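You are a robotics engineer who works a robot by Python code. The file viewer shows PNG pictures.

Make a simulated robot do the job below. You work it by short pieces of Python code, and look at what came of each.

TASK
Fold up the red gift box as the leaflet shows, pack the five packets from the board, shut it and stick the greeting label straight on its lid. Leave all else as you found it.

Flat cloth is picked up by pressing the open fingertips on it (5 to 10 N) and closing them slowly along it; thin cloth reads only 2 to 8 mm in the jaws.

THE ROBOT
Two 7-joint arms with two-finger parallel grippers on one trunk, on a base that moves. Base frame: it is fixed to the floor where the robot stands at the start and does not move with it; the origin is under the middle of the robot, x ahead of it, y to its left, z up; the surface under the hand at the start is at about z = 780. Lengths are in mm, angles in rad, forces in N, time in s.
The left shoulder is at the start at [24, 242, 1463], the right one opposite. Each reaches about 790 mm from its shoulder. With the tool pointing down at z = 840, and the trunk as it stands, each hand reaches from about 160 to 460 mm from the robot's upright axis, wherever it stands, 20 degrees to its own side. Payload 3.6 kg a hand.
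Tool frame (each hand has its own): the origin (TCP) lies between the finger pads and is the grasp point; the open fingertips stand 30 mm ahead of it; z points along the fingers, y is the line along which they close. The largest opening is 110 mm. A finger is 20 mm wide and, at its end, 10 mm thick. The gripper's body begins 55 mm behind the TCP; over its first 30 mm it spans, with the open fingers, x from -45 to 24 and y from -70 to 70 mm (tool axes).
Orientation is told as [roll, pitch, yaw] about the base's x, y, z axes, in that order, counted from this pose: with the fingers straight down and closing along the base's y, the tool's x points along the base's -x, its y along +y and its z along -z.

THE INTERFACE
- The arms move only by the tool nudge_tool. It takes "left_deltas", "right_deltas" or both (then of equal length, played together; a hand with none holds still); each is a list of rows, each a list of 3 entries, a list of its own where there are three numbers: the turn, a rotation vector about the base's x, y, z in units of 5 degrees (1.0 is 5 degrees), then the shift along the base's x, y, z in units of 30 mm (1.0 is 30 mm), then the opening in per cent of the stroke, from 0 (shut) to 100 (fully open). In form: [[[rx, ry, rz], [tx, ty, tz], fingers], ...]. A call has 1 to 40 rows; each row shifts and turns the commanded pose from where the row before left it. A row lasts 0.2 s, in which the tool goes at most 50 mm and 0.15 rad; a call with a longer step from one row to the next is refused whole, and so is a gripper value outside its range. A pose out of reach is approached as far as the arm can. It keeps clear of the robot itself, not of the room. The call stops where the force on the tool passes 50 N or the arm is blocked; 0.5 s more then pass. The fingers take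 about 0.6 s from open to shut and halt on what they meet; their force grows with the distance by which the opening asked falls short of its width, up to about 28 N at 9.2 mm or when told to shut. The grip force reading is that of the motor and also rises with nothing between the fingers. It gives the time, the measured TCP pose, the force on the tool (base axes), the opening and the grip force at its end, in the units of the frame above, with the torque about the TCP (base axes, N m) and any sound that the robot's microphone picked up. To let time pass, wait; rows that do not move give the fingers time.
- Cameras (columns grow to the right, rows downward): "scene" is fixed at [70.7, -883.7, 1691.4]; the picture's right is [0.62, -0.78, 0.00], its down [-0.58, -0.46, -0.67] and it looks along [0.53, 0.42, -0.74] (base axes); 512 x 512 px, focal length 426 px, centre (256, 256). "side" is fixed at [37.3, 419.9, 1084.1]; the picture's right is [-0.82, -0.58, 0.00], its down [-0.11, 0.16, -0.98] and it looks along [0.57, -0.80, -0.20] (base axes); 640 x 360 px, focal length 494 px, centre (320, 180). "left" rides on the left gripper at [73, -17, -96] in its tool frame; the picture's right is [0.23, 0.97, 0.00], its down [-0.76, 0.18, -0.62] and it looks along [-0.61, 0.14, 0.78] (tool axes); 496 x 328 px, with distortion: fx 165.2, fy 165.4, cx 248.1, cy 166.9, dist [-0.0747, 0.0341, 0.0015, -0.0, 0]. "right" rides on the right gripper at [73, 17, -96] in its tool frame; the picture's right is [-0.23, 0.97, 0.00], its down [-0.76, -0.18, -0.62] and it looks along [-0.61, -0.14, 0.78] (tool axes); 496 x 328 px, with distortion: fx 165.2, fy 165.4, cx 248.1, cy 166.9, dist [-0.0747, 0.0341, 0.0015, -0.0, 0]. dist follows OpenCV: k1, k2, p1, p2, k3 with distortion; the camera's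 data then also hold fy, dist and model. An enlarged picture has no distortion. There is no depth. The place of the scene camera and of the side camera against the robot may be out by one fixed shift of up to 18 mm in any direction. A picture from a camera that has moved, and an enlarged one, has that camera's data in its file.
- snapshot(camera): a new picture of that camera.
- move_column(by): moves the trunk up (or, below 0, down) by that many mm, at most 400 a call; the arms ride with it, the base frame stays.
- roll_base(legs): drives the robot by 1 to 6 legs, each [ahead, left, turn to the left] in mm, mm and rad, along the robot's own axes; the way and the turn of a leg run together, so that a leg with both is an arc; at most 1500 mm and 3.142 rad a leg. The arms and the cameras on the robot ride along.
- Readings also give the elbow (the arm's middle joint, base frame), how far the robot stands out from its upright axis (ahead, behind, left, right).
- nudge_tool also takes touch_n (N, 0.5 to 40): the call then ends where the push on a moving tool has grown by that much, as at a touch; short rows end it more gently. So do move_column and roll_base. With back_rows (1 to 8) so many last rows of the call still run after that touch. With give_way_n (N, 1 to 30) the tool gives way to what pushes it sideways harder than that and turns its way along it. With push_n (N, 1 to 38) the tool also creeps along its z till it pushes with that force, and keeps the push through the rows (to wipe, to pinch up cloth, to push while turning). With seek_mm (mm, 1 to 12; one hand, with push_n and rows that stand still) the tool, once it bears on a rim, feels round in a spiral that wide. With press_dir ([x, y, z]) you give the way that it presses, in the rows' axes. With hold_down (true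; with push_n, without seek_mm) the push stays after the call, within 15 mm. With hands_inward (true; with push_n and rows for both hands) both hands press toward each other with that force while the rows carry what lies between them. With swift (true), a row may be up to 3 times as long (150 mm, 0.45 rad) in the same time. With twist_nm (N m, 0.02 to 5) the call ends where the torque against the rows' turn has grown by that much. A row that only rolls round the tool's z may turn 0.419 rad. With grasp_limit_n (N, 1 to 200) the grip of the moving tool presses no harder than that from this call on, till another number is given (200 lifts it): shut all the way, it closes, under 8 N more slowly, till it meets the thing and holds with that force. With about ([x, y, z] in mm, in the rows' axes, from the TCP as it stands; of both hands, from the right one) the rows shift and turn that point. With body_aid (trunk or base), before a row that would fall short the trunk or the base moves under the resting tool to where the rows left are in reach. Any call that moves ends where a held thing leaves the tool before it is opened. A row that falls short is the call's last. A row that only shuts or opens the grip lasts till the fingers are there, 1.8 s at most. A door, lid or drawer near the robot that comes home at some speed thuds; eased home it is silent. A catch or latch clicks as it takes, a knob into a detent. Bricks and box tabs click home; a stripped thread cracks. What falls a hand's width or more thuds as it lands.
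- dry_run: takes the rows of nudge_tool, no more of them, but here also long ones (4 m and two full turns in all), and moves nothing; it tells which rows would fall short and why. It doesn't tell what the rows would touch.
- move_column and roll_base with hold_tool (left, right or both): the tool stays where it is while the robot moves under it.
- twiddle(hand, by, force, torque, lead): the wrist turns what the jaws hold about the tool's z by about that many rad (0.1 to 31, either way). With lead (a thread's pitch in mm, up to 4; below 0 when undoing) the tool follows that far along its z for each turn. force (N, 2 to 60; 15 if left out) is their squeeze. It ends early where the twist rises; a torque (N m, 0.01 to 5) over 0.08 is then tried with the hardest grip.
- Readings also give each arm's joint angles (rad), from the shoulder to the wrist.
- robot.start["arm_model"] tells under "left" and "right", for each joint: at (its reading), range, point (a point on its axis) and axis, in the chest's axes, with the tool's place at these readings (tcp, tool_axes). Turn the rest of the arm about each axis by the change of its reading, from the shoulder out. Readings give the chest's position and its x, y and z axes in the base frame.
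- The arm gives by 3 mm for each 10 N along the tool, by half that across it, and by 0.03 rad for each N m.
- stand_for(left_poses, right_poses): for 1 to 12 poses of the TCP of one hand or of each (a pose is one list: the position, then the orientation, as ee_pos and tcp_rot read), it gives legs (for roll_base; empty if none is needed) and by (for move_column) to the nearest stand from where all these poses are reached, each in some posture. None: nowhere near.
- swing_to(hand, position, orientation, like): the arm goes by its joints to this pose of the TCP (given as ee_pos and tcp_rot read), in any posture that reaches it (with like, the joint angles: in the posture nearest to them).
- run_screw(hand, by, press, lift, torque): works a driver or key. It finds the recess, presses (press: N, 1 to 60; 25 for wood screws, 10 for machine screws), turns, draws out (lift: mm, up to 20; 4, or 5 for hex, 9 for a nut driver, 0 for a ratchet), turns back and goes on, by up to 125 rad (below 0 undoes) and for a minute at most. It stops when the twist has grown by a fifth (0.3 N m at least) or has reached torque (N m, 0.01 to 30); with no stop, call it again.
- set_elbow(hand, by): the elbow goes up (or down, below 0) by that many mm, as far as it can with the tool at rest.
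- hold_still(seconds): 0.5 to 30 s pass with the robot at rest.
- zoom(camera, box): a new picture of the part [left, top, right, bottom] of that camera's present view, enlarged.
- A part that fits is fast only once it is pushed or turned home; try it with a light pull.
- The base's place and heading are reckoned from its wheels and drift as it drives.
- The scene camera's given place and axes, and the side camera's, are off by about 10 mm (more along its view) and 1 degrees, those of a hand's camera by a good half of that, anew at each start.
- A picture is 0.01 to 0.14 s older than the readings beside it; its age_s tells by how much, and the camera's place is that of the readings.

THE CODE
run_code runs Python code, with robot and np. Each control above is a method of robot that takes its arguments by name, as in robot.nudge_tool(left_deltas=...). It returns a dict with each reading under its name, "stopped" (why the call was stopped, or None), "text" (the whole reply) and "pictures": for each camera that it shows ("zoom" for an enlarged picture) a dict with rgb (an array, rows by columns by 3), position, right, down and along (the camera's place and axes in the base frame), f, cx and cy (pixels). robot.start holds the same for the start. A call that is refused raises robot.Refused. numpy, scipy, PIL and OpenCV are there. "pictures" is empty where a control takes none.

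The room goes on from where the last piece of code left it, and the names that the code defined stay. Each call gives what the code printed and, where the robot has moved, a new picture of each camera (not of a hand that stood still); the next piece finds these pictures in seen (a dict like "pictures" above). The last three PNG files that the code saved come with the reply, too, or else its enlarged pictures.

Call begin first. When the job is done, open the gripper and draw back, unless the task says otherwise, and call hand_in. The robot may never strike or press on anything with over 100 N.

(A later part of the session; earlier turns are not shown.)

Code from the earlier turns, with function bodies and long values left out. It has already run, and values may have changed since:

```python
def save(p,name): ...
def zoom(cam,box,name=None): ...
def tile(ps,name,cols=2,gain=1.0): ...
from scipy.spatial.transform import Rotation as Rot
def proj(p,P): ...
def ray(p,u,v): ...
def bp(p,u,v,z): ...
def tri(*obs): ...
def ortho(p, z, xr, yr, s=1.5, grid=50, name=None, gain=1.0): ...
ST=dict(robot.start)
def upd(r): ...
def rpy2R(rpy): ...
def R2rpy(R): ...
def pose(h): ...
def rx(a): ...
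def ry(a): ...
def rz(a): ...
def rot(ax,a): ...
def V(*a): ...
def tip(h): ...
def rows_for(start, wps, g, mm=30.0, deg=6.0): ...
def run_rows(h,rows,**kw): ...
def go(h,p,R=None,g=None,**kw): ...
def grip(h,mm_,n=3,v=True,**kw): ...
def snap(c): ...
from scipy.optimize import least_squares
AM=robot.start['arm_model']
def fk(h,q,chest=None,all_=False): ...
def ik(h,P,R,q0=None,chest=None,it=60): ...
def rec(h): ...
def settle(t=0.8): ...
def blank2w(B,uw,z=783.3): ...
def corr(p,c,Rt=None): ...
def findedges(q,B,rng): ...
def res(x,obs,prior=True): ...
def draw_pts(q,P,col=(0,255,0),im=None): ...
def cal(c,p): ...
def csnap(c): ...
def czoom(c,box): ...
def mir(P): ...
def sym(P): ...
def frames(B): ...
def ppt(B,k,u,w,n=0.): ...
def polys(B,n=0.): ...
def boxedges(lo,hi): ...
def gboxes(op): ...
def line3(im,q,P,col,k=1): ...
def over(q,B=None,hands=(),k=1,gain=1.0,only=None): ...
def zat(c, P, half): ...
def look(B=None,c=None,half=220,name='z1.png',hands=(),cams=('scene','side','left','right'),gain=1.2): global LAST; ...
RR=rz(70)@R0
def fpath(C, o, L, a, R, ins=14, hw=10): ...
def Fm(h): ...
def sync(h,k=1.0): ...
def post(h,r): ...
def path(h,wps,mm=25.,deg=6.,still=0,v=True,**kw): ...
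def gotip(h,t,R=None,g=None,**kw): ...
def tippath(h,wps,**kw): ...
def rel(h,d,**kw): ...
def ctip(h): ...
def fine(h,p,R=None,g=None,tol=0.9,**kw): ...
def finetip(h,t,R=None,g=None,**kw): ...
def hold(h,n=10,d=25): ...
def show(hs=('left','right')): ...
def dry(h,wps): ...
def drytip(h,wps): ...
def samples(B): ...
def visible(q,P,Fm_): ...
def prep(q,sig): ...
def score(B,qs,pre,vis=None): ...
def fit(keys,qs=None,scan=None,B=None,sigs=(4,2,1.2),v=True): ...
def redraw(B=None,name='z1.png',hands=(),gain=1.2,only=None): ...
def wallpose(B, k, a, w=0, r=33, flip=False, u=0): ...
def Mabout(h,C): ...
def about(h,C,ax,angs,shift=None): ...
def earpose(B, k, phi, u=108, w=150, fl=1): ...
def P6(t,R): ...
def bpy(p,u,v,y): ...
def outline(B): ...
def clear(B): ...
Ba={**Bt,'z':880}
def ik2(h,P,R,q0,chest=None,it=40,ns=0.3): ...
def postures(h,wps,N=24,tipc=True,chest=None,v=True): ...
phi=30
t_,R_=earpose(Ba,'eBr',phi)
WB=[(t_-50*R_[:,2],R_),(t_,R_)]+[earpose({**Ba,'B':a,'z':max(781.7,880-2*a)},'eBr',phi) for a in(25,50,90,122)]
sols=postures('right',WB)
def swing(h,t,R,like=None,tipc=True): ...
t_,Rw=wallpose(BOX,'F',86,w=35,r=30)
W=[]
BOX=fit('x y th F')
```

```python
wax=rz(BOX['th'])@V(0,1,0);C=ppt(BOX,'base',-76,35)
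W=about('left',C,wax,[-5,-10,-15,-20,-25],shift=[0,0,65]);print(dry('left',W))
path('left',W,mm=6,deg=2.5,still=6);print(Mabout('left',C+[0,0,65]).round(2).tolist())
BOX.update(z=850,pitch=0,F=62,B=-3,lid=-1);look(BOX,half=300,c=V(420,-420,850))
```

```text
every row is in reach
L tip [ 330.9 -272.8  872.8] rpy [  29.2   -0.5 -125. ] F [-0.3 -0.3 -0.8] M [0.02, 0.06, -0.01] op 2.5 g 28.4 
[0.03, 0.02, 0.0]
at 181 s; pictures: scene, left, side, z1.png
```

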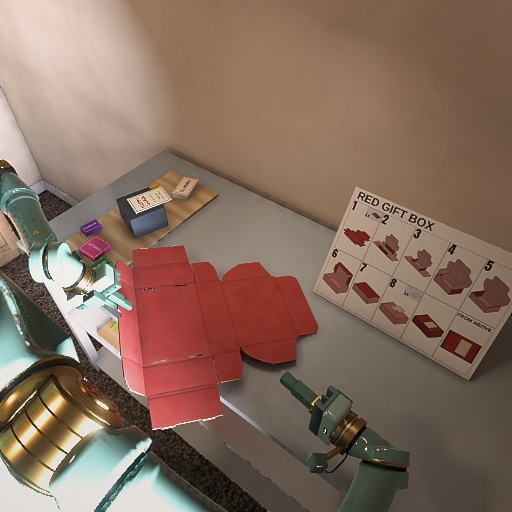

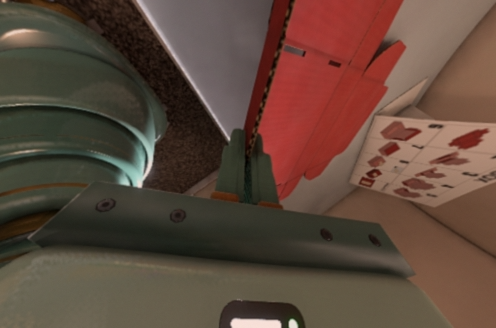

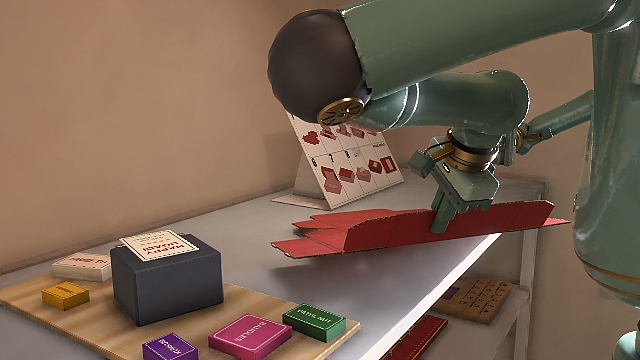

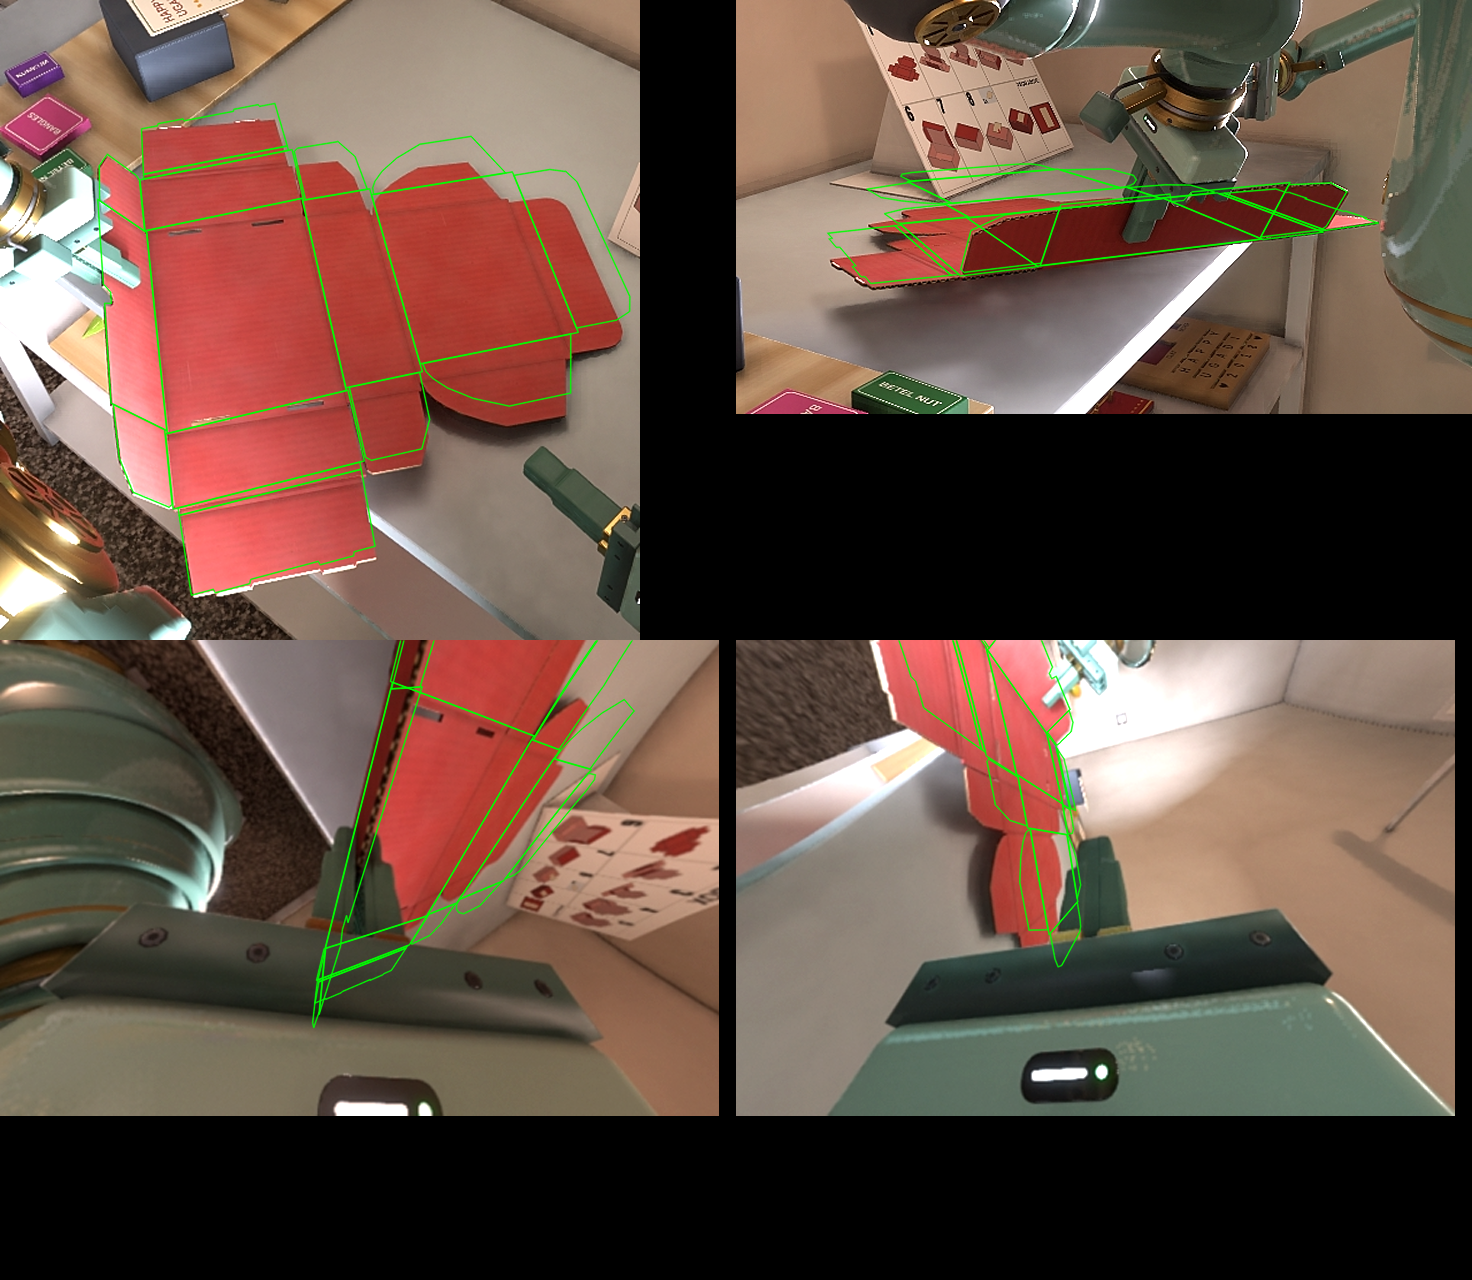

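```python
BOX.update(z=836,pitch=8,roll=0,F=53,B=0,lid=0,x=385,y=-351)
BOX=fit('x y z th pitch roll F B lid');redraw(BOX);print(ppt(BOX,'eBr',108,-150),ppt(BOX,'T',353,0))
```

```text
{'x': 385.1, 'y': -352.0, 'z': 836.6, 'th': -35.7, 'pitch': 8.3, 'roll': -0.5, 'F': 53.2, 'B': -1.0, 'lid': 0.6} 1254
[ 384.3 -539.5  821.5] [ 673.4 -559.4  781.9]
at 181 s; pictures: z1.png
```

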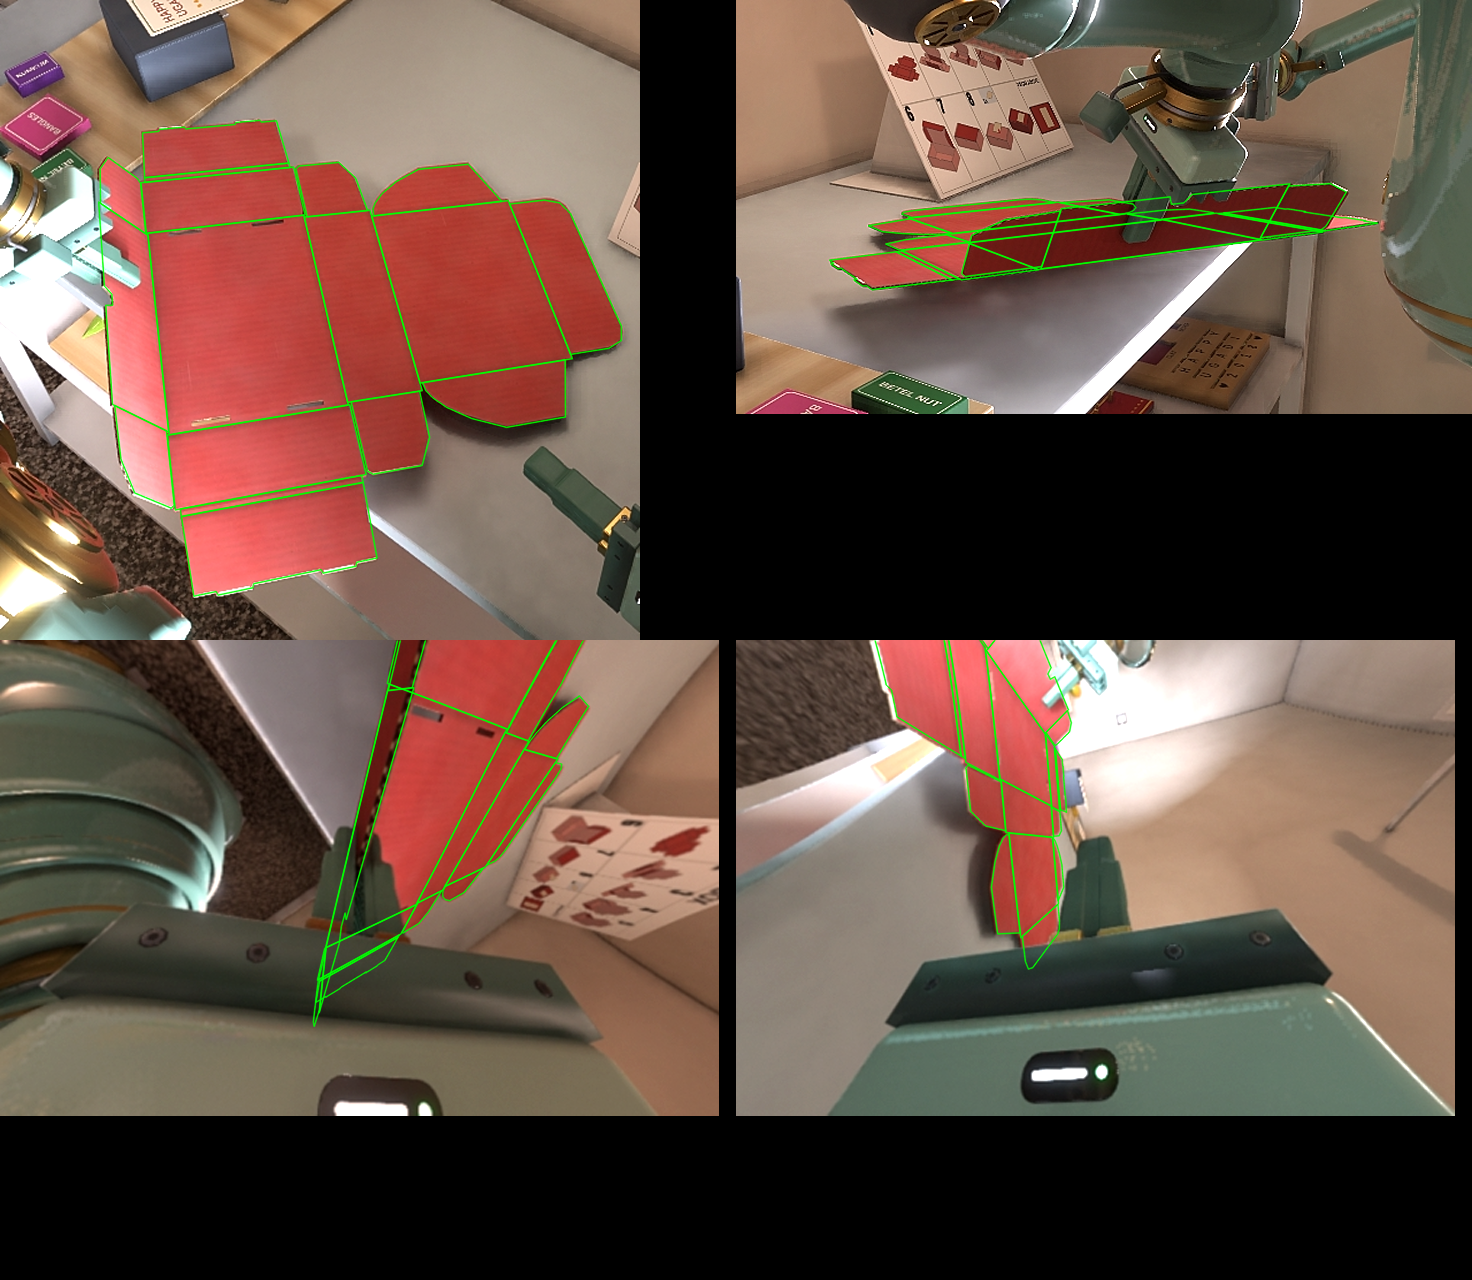

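```python
C=ppt(BOX,'base',-76,35)
W=about('left',C,wax,[5,10],shift=[0,0,45]);path('left',W,mm=6,deg=2.5,still=4)
BOX.update(z=874,pitch=14.5,F=57,x=383,y=-351);look(BOX,half=300,c=V(420,-420,850));BOX=fit('x y z th pitch roll F B lid')
t_,R_=earpose({**BOX,'eBr':12},'eBr',30,u=108,w=143);print(t_,R_.round(2).tolist())
pR=t_-30*R_[:,2];print(min((e@R_.T+pR)[:,2].min() for lo,hi in gboxes(44) for e in boxedges(lo,hi)))
print(drytip('right',[(t_-70*R_[:,2],R_),(t_,R_)]))
```

```text
SHORT ['left hand out of reach, approached as far as the arm can: row 2 (row 2: joint 4 at its end (1 is at the shoulder); short by 7.0 mm and 0.017 rad)']
L tip [ 332.9 -271.4  879. ] rpy [  27.8   -0.4 -125.2] F [-0.3 -0.2 -0.7] M [0.06, 0.07, 0.0] op 2.5 g 27.7 
{'x': 382.5, 'y': -360.9, 'z': 870.9, 'th': -36.5, 'pitch': 16.1, 'roll': -2.4, 'F': 55.3, 'B': -0.3, 'lid': 5.6} 612
[ 384.2 -538.8  852.9] [[-0.93, 0.37, 0.07], [0.09, 0.04, 1.0], [0.36, 0.93, -0.07]]
777.0566358660523
every row is in reach
at 182 s; pictures: scene, left, side, z1.png
```

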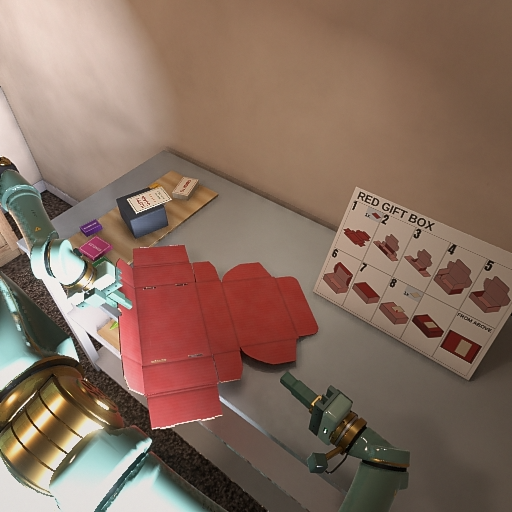

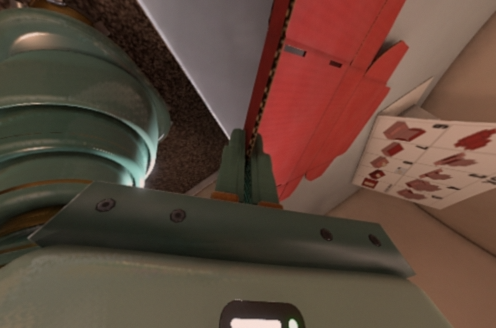

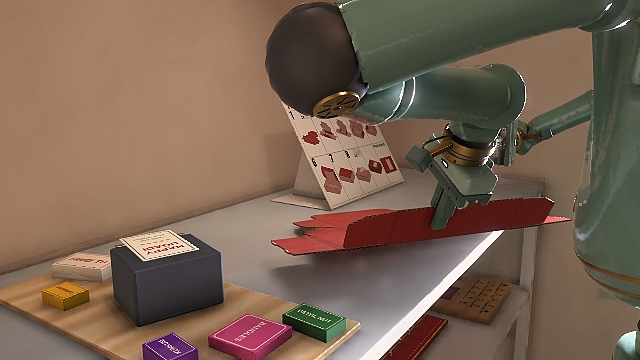

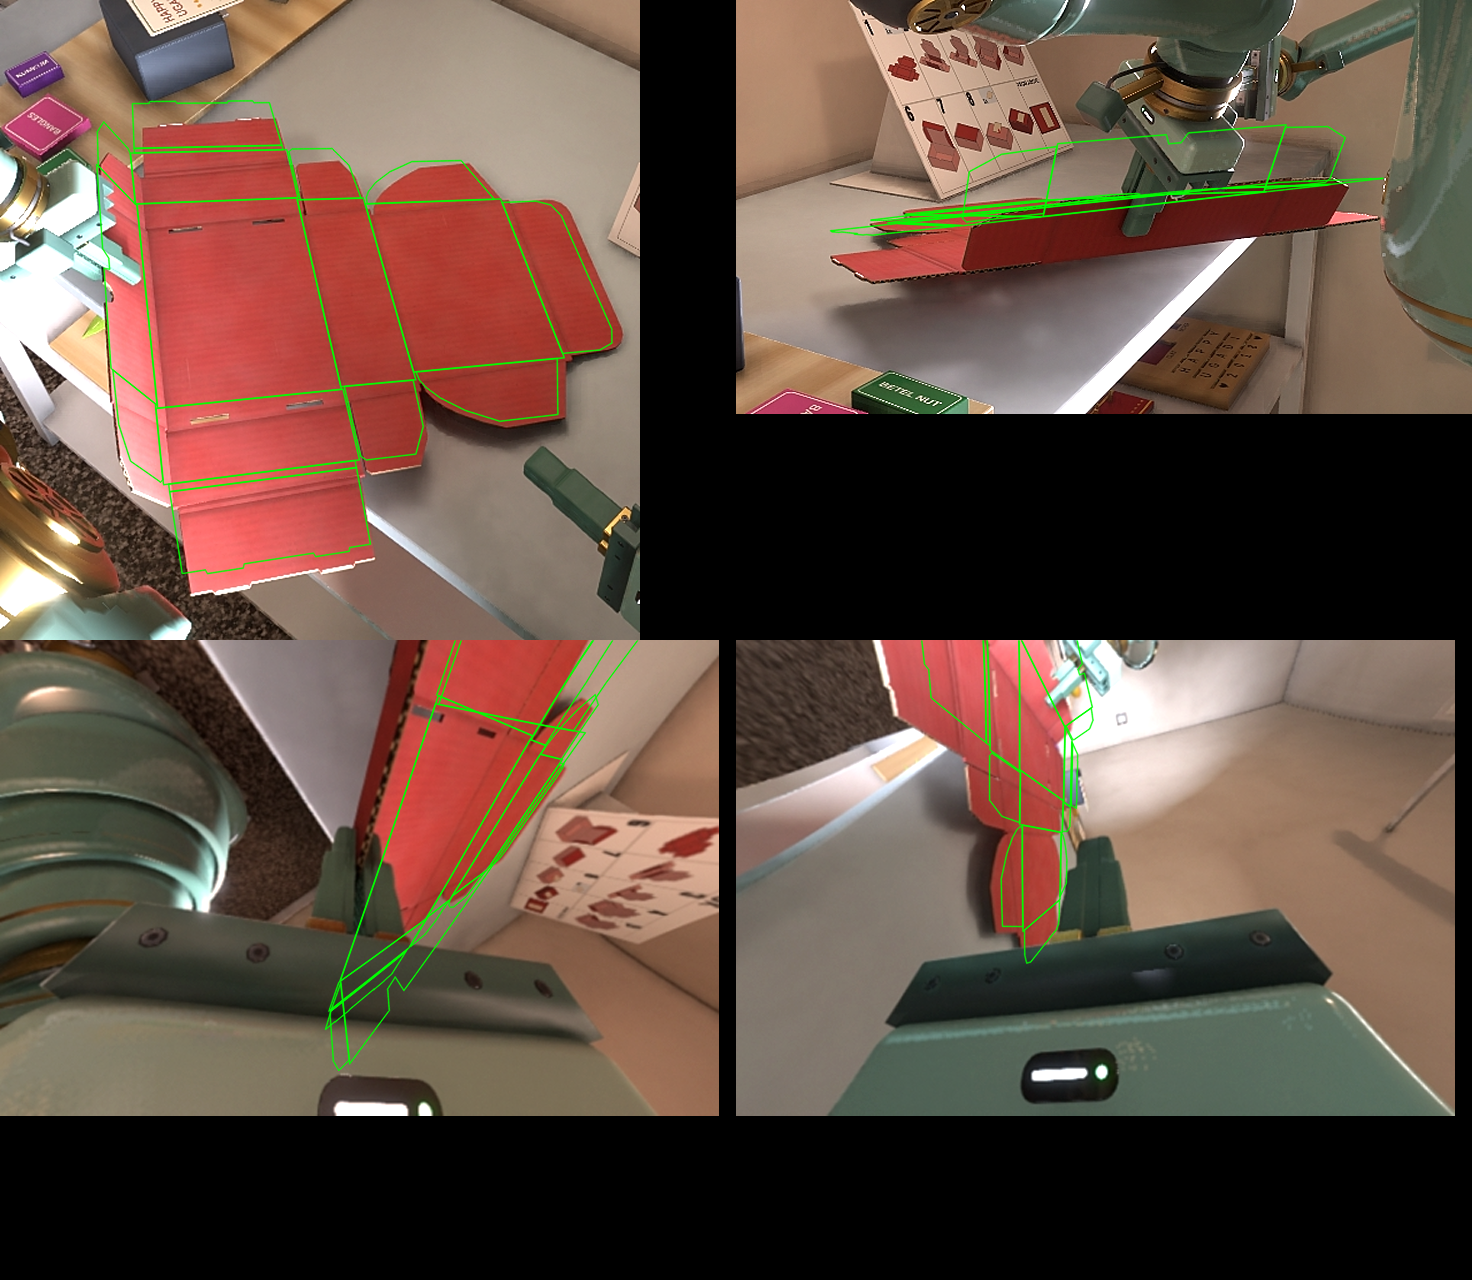

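```python
BOX.update(z=841,pitch=9,roll=-0.5,F=55,B=0,lid=0,x=385,y=-351,th=-35.7)
C=ppt(BOX,'base',-76,35)
W=about('left',C,wax,[8,16],shift=[0,0,5]);path('left',W,mm=6,deg=2.5,v=False)
W=about('left',C+[0,0,5],wax,[2,4],shift=[0,0,45]);path('left',W,mm=6,deg=2.5,still=4)
BOX.update(z=884,pitch=15.8,F=66,x=383,y=-350);look(BOX,half=300,c=V(420,-420,850));BOX=fit('x y z th pitch roll F B lid');redraw(BOX)
```

```text
L tip [ 339.2 -278.4  929.5] rpy [   8.1   -0.1 -125.1] F [ 0.2  0.  -1.1] M [0.04, 0.02, 0.01] op 2.8 g 28.1 
{'x': 383.1, 'y': -357.6, 'z': 868.4, 'th': -35.6, 'pitch': 11.2, 'roll': -0.1, 'F': 71.9, 'B': -10.8, 'lid': 10.2} 1064
at 186 s; pictures: scene, left, side, z1.png
```

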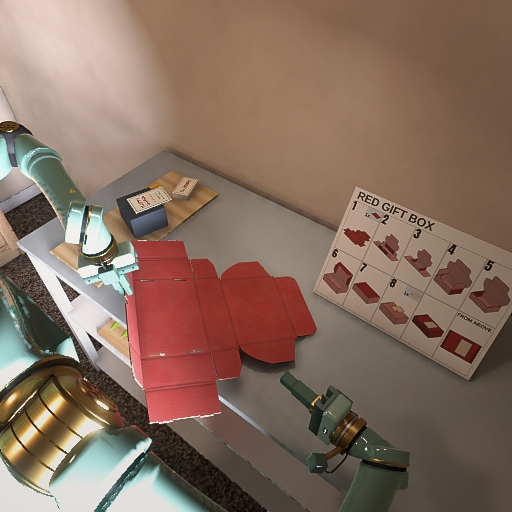

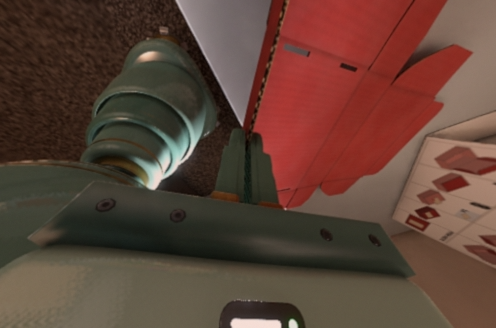

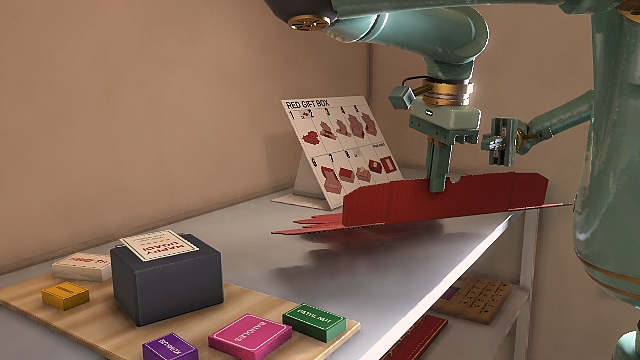

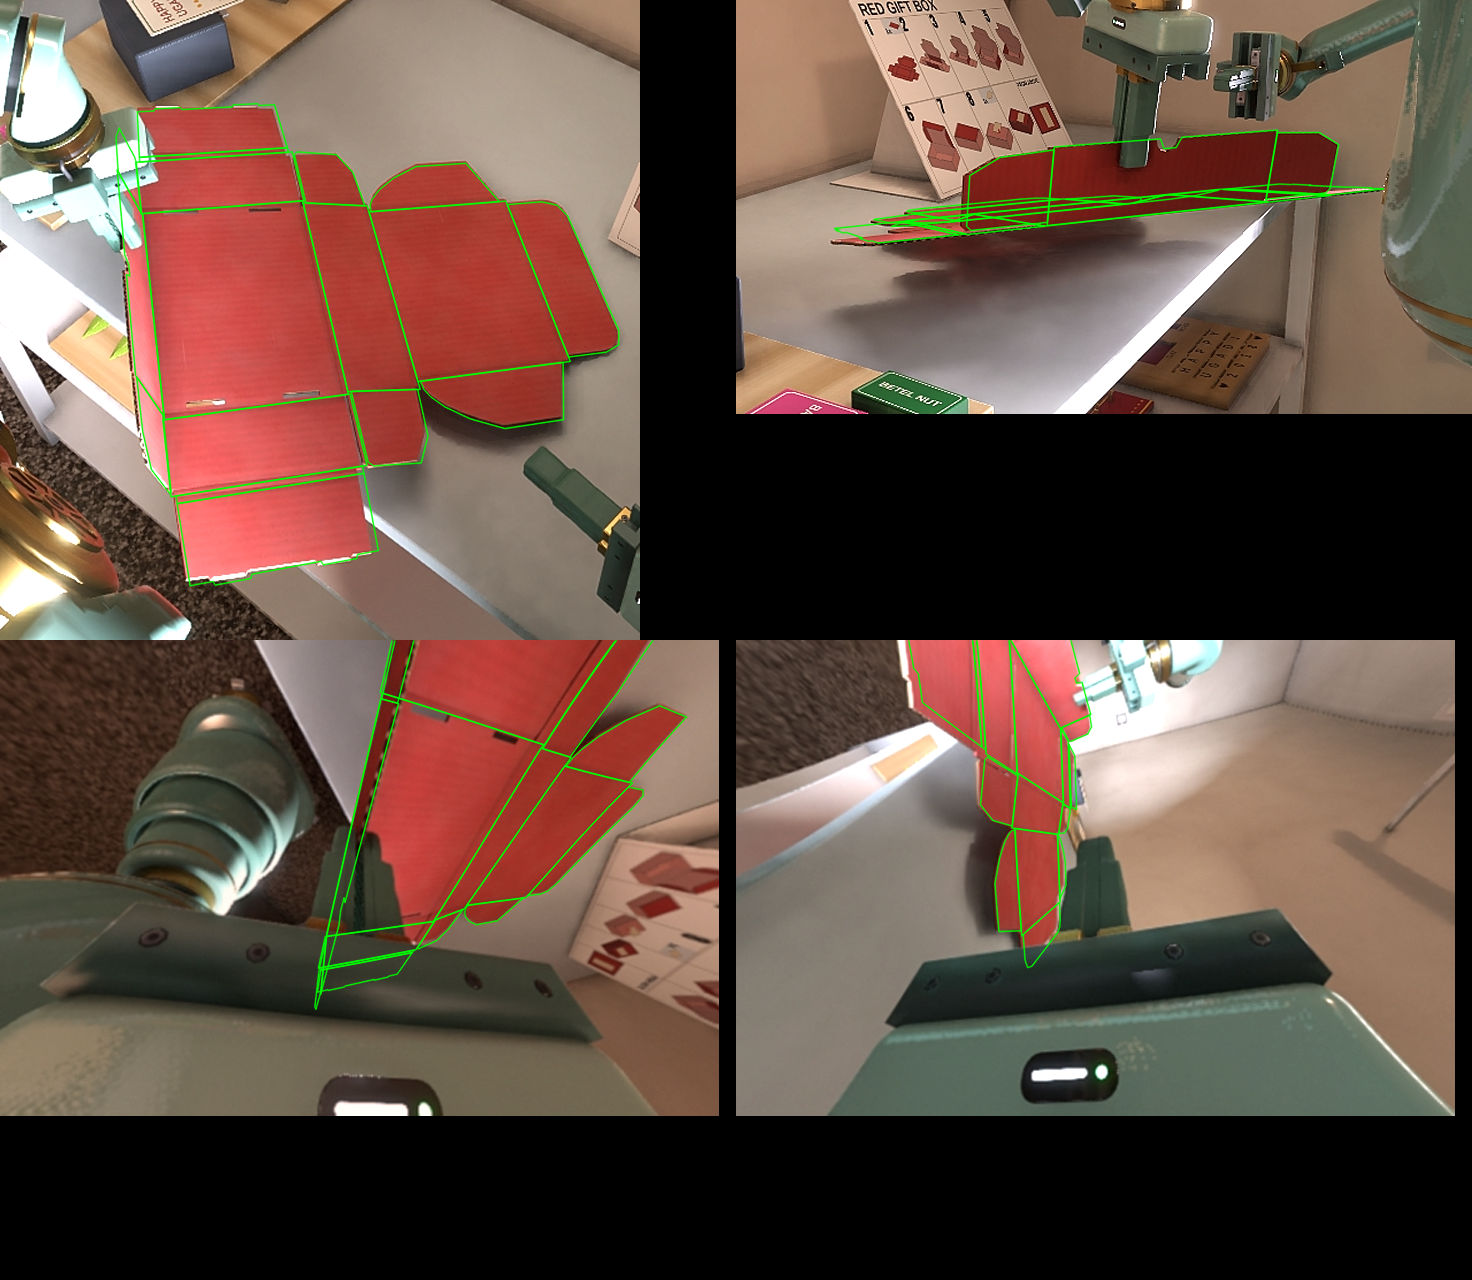

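```python
def anchor(B,k,u,w,P):
    B=dict(B);d=np.array(P)-ppt(B,k,u,w);B['x']+=d[0];B['y']+=d[1];B['z']+=d[2];return B
C=tip('left')+30*pose('left')[1][:,2];pt=np.degrees(np.arcsin((C[2]-781.7)/437));print(C,pt)
BOX.update(pitch=pt,roll=-0.3,F=82-pt,B=0,lid=0,th=-35.6);BOX=anchor(BOX,'base',-76,35,C)
BOX=fit('x y z th pitch roll F B lid',sigs=(2,1.2));redraw(BOX)
for e_ in(15,20,25):
    t_,R_=earpose({**BOX,'eBr':e_},'eBr',30,u=108,w=143);pR=t_-30*R_[:,2]
    print(e_,t_,R_[:,2].round(2).tolist(),min((e@R_.T+pR)[:,2].min() for lo,hi in gboxes(44) for e in boxedges(lo,hi)))
```

```text
[ 342.7 -280.8  899.8] 15.678629391890652
{'x': 385.4, 'y': -353.1, 'z': 869.5, 'th': -36.2, 'pitch': 14.4, 'roll': -1.8, 'F': 62.6, 'B': -3.7, 'lid': 5.6} 951
15 [ 388.5 -531.   852.8] [0.05, 1.0, -0.08] 777.9120319601768
20 [ 389.7 -530.7  855.3] [0.01, 0.99, -0.15] 786.3161358860806
25 [ 391.  -530.3  857.7] [-0.02, 0.98, -0.22] 794.967354762266
at 186 s; pictures: z1.png
```

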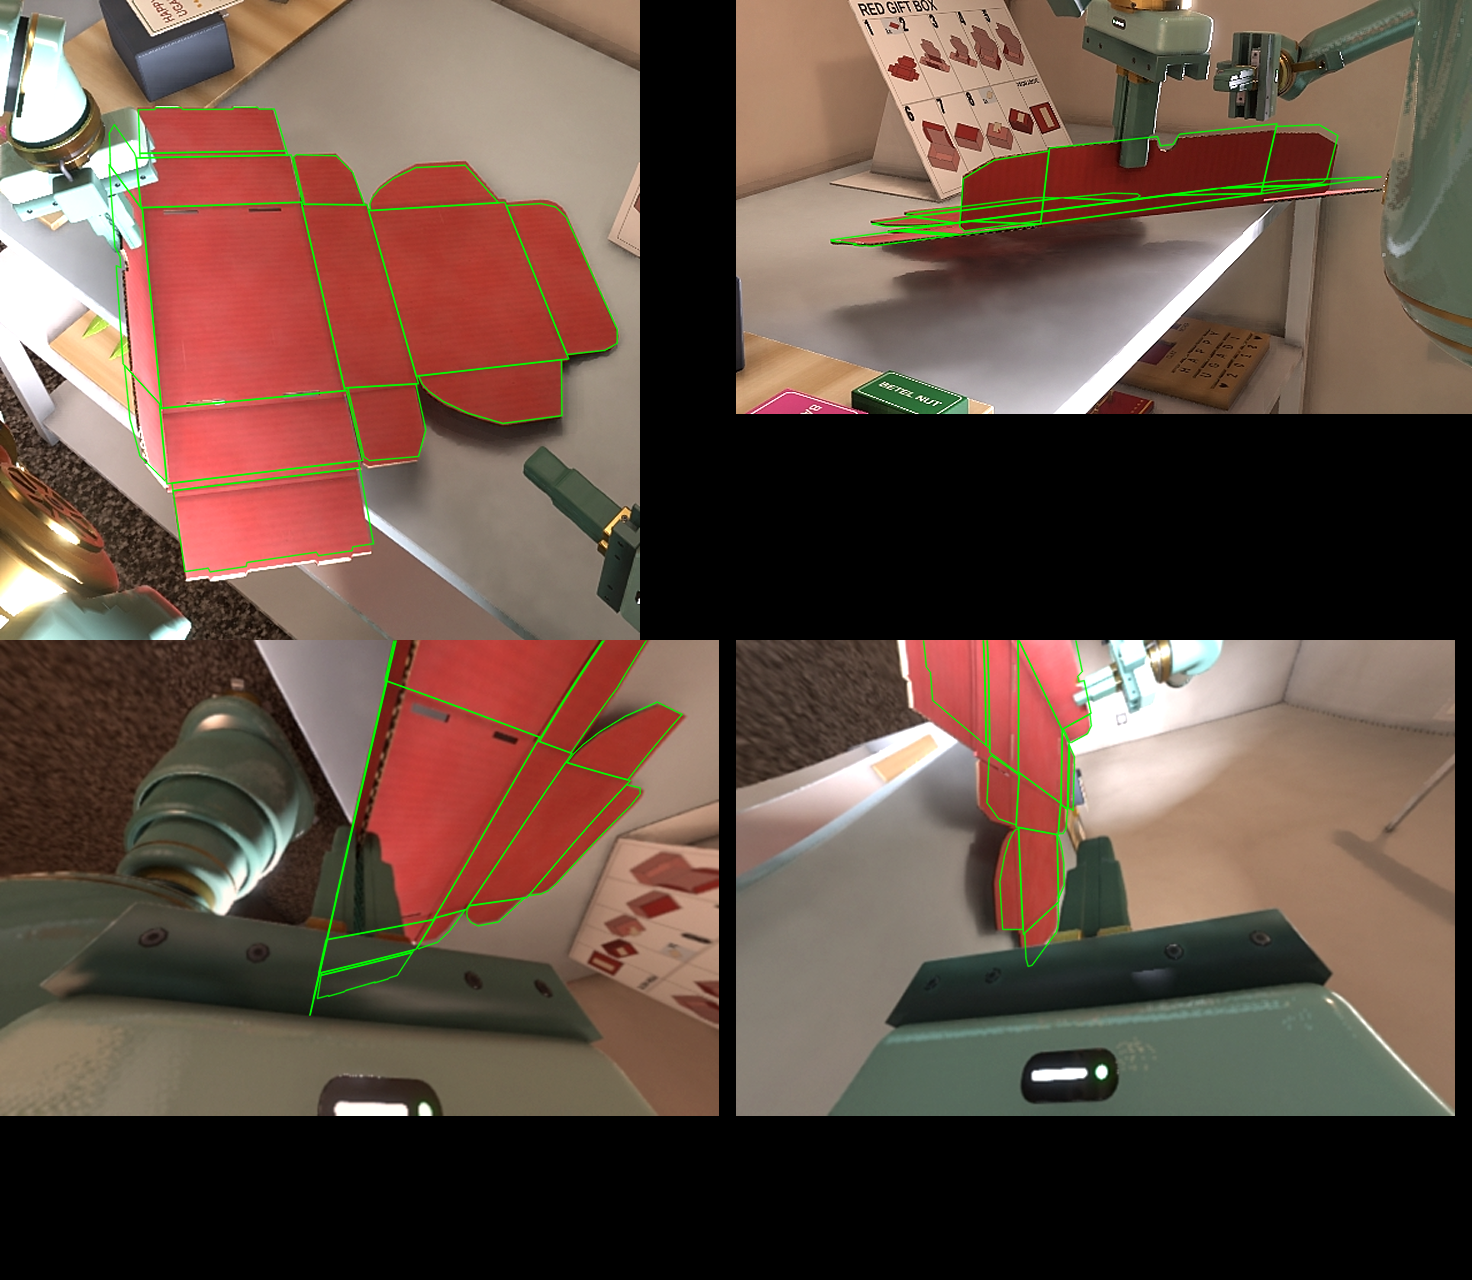

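```python
KS={'scene':1.25,'side':1.15,'left':1.45,'right':1.45}
def untile(px,py):
    ks=list(LAST);H=max(int(round(LAST[k]['rgb'].shape[0]*KS[k])) for k in ks);Wd=max(int(round(LAST[k]['rgb'].shape[1]*KS[k])) for k in ks)
    k=ks[int(py//H)*2+int(px//Wd)];return LAST[k],(px%Wd+.5)/KS[k],(py%H+.5)/KS[k]
def fitpts(keys,obs,B=None):
    B=dict(BOX if B is None else B);keys=keys.split();x0=np.array([B[k] for k in keys],float)
    def f(y):
        Bq={**B,**dict(zip(keys,y))};o=[]
        for k,u,w,px,py in obs:
            q,a_,b_=untile(px,py);o+=list(proj(q,ppt(Bq,k,u,w))[0]-[a_,b_])
        return np.r_[o,(y-x0)*0.03]
    r=least_squares(f,x0);B.update(dict(zip(keys,map(float,r.x))));print({k:round(B[k],1) for k in keys},'rms',np.sqrt(np.mean(r.fun[:2*len(obs)]**2)).round(1));return B
BOX.update(B=0,lid=0)
BOX=fitpts('x y z th pitch roll F',[('Ir',-70.5,-252,186,579),('Ir',70.5,-252,372,552),('eBr',125.5,-180.8,417,461),('fr',264,-159.3,563,420),('fl',264,159.3,467,162),('Il',70.5,252,274,105),('Il',70.5,252,833,242),('Ir',-70.5,-252,1382,190),('eFl',-125.5,180.8,964,175),('eFr',-125.5,-180.8,1338,146)])
BOX=fit('x y z th pitch roll F B lid',sigs=(1.5,1.2));redraw(BOX,hands=['left']);print(np.linalg.norm(tip('left')-ppt(BOX,'base',-76,35)))
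```

```text
{'x': 384.2, 'y': -353.7, 'z': 864.0, 'th': -36.1, 'pitch': 14.0, 'roll': -0.2, 'F': 67.5} rms 1.5
{'x': 385.2, 'y': -353.0, 'z': 863.2, 'th': -36.1, 'pitch': 15.2, 'roll': -0.3, 'F': 65.7, 'B': -0.9, 'lid': 4.9} 1265
46.70172784509204
at 186 s; pictures: z1.png
```

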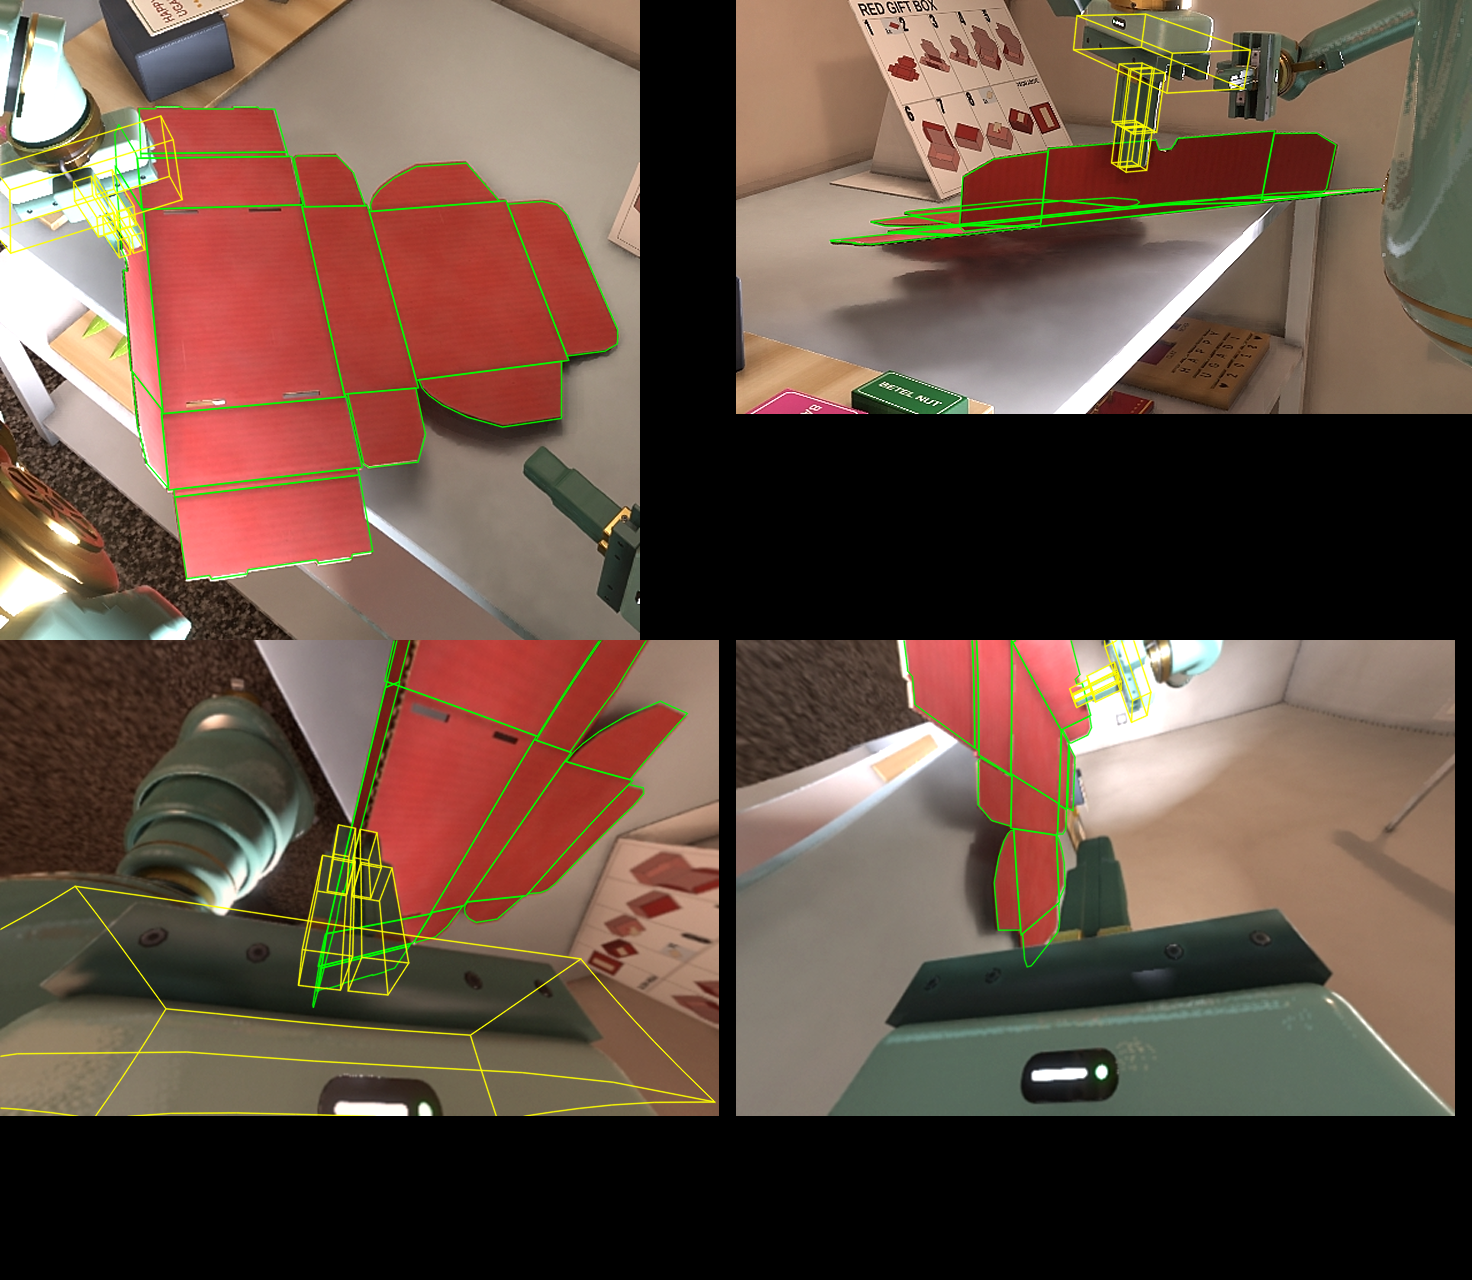

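```python
settle(1.0);show('left');look(BOX,half=300,c=V(420,-420,850));B2=fit('x y z th pitch roll F B lid',sigs=(2,1.2));print(np.linalg.norm(tip('left')-ppt(B2,'base',-76,35)))
q=zat('side',tip('left'),70);q2=zat('scene',tip('left'),70);tile([over(q,None,k=1.2,gain=1.5),over(q2,None,k=1.2,gain=1.2)],'z1.png')
```

```text
L tip [ 339.2 -278.4  929.5] rpy [   8.1   -0.1 -125.1] F [ 0.3  0.7 -0.4] M [0.01, 0.02, -0.04] op 2.8 g 28.1 
{'x': 385.1, 'y': -352.9, 'z': 863.2, 'th': -36.2, 'pitch': 15.1, 'roll': -0.3, 'F': 65.4, 'B': -0.9, 'lid': 4.9} 1288
46.78921242886343
at 187 s; pictures: scene, side, z1.png
```

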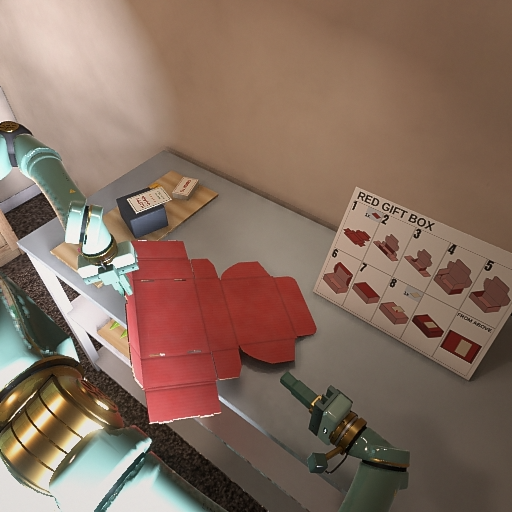

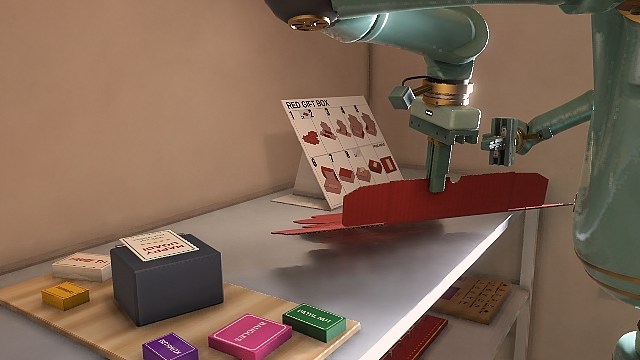

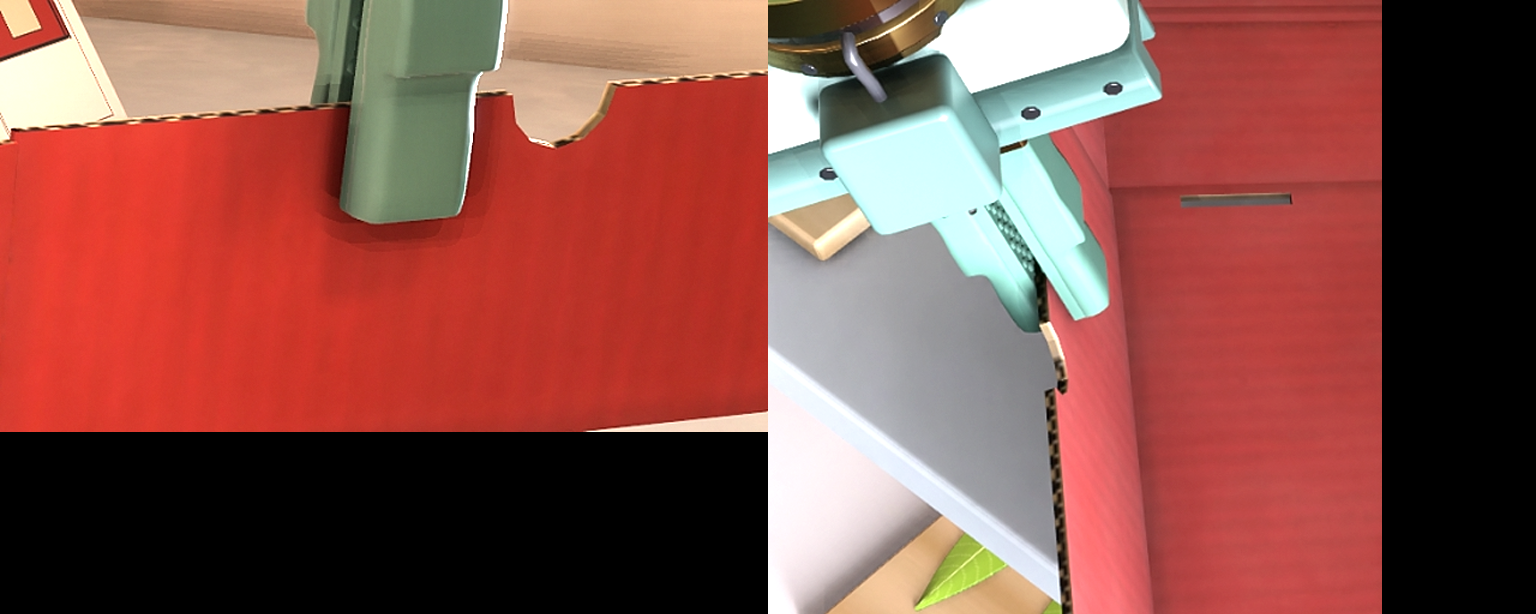

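```python
BOX=B2
def lowz(t_,R_,op): 
    pR=t_-30*R_[:,2];return min((e@R_.T+pR)[:,2].min() for lo,hi in gboxes(op) for e in boxedges(lo,hi))
for e_,ph in((25,25),(28,25),(28,30)):
    t_,R_=earpose({**BOX,'eBr':e_},'eBr',ph,u=106,w=140);print(e_,ph,t_,lowz(t_,R_,76))
PH=27;t_,R_=earpose({**BOX,'eBr':28},'eBr',PH,u=106,w=140)
gotip('right',t_-90*R_[:,2]+[0,0,10],R_,72,still=2,v=False);finetip('right',t_-50*R_[:,2],R_)
look(BOX,half=150,c=t_,hands=['right'])
```

```text
25 25 [ 389.5 -526.1  847.6] 789.4327844114624
28 25 [ 390.2 -525.8  848.9] 794.9177816724776
28 30 [ 390.2 -525.8  848.9] 790.4512423113215
at 191 s; pictures: scene, right, side, z1.png
```

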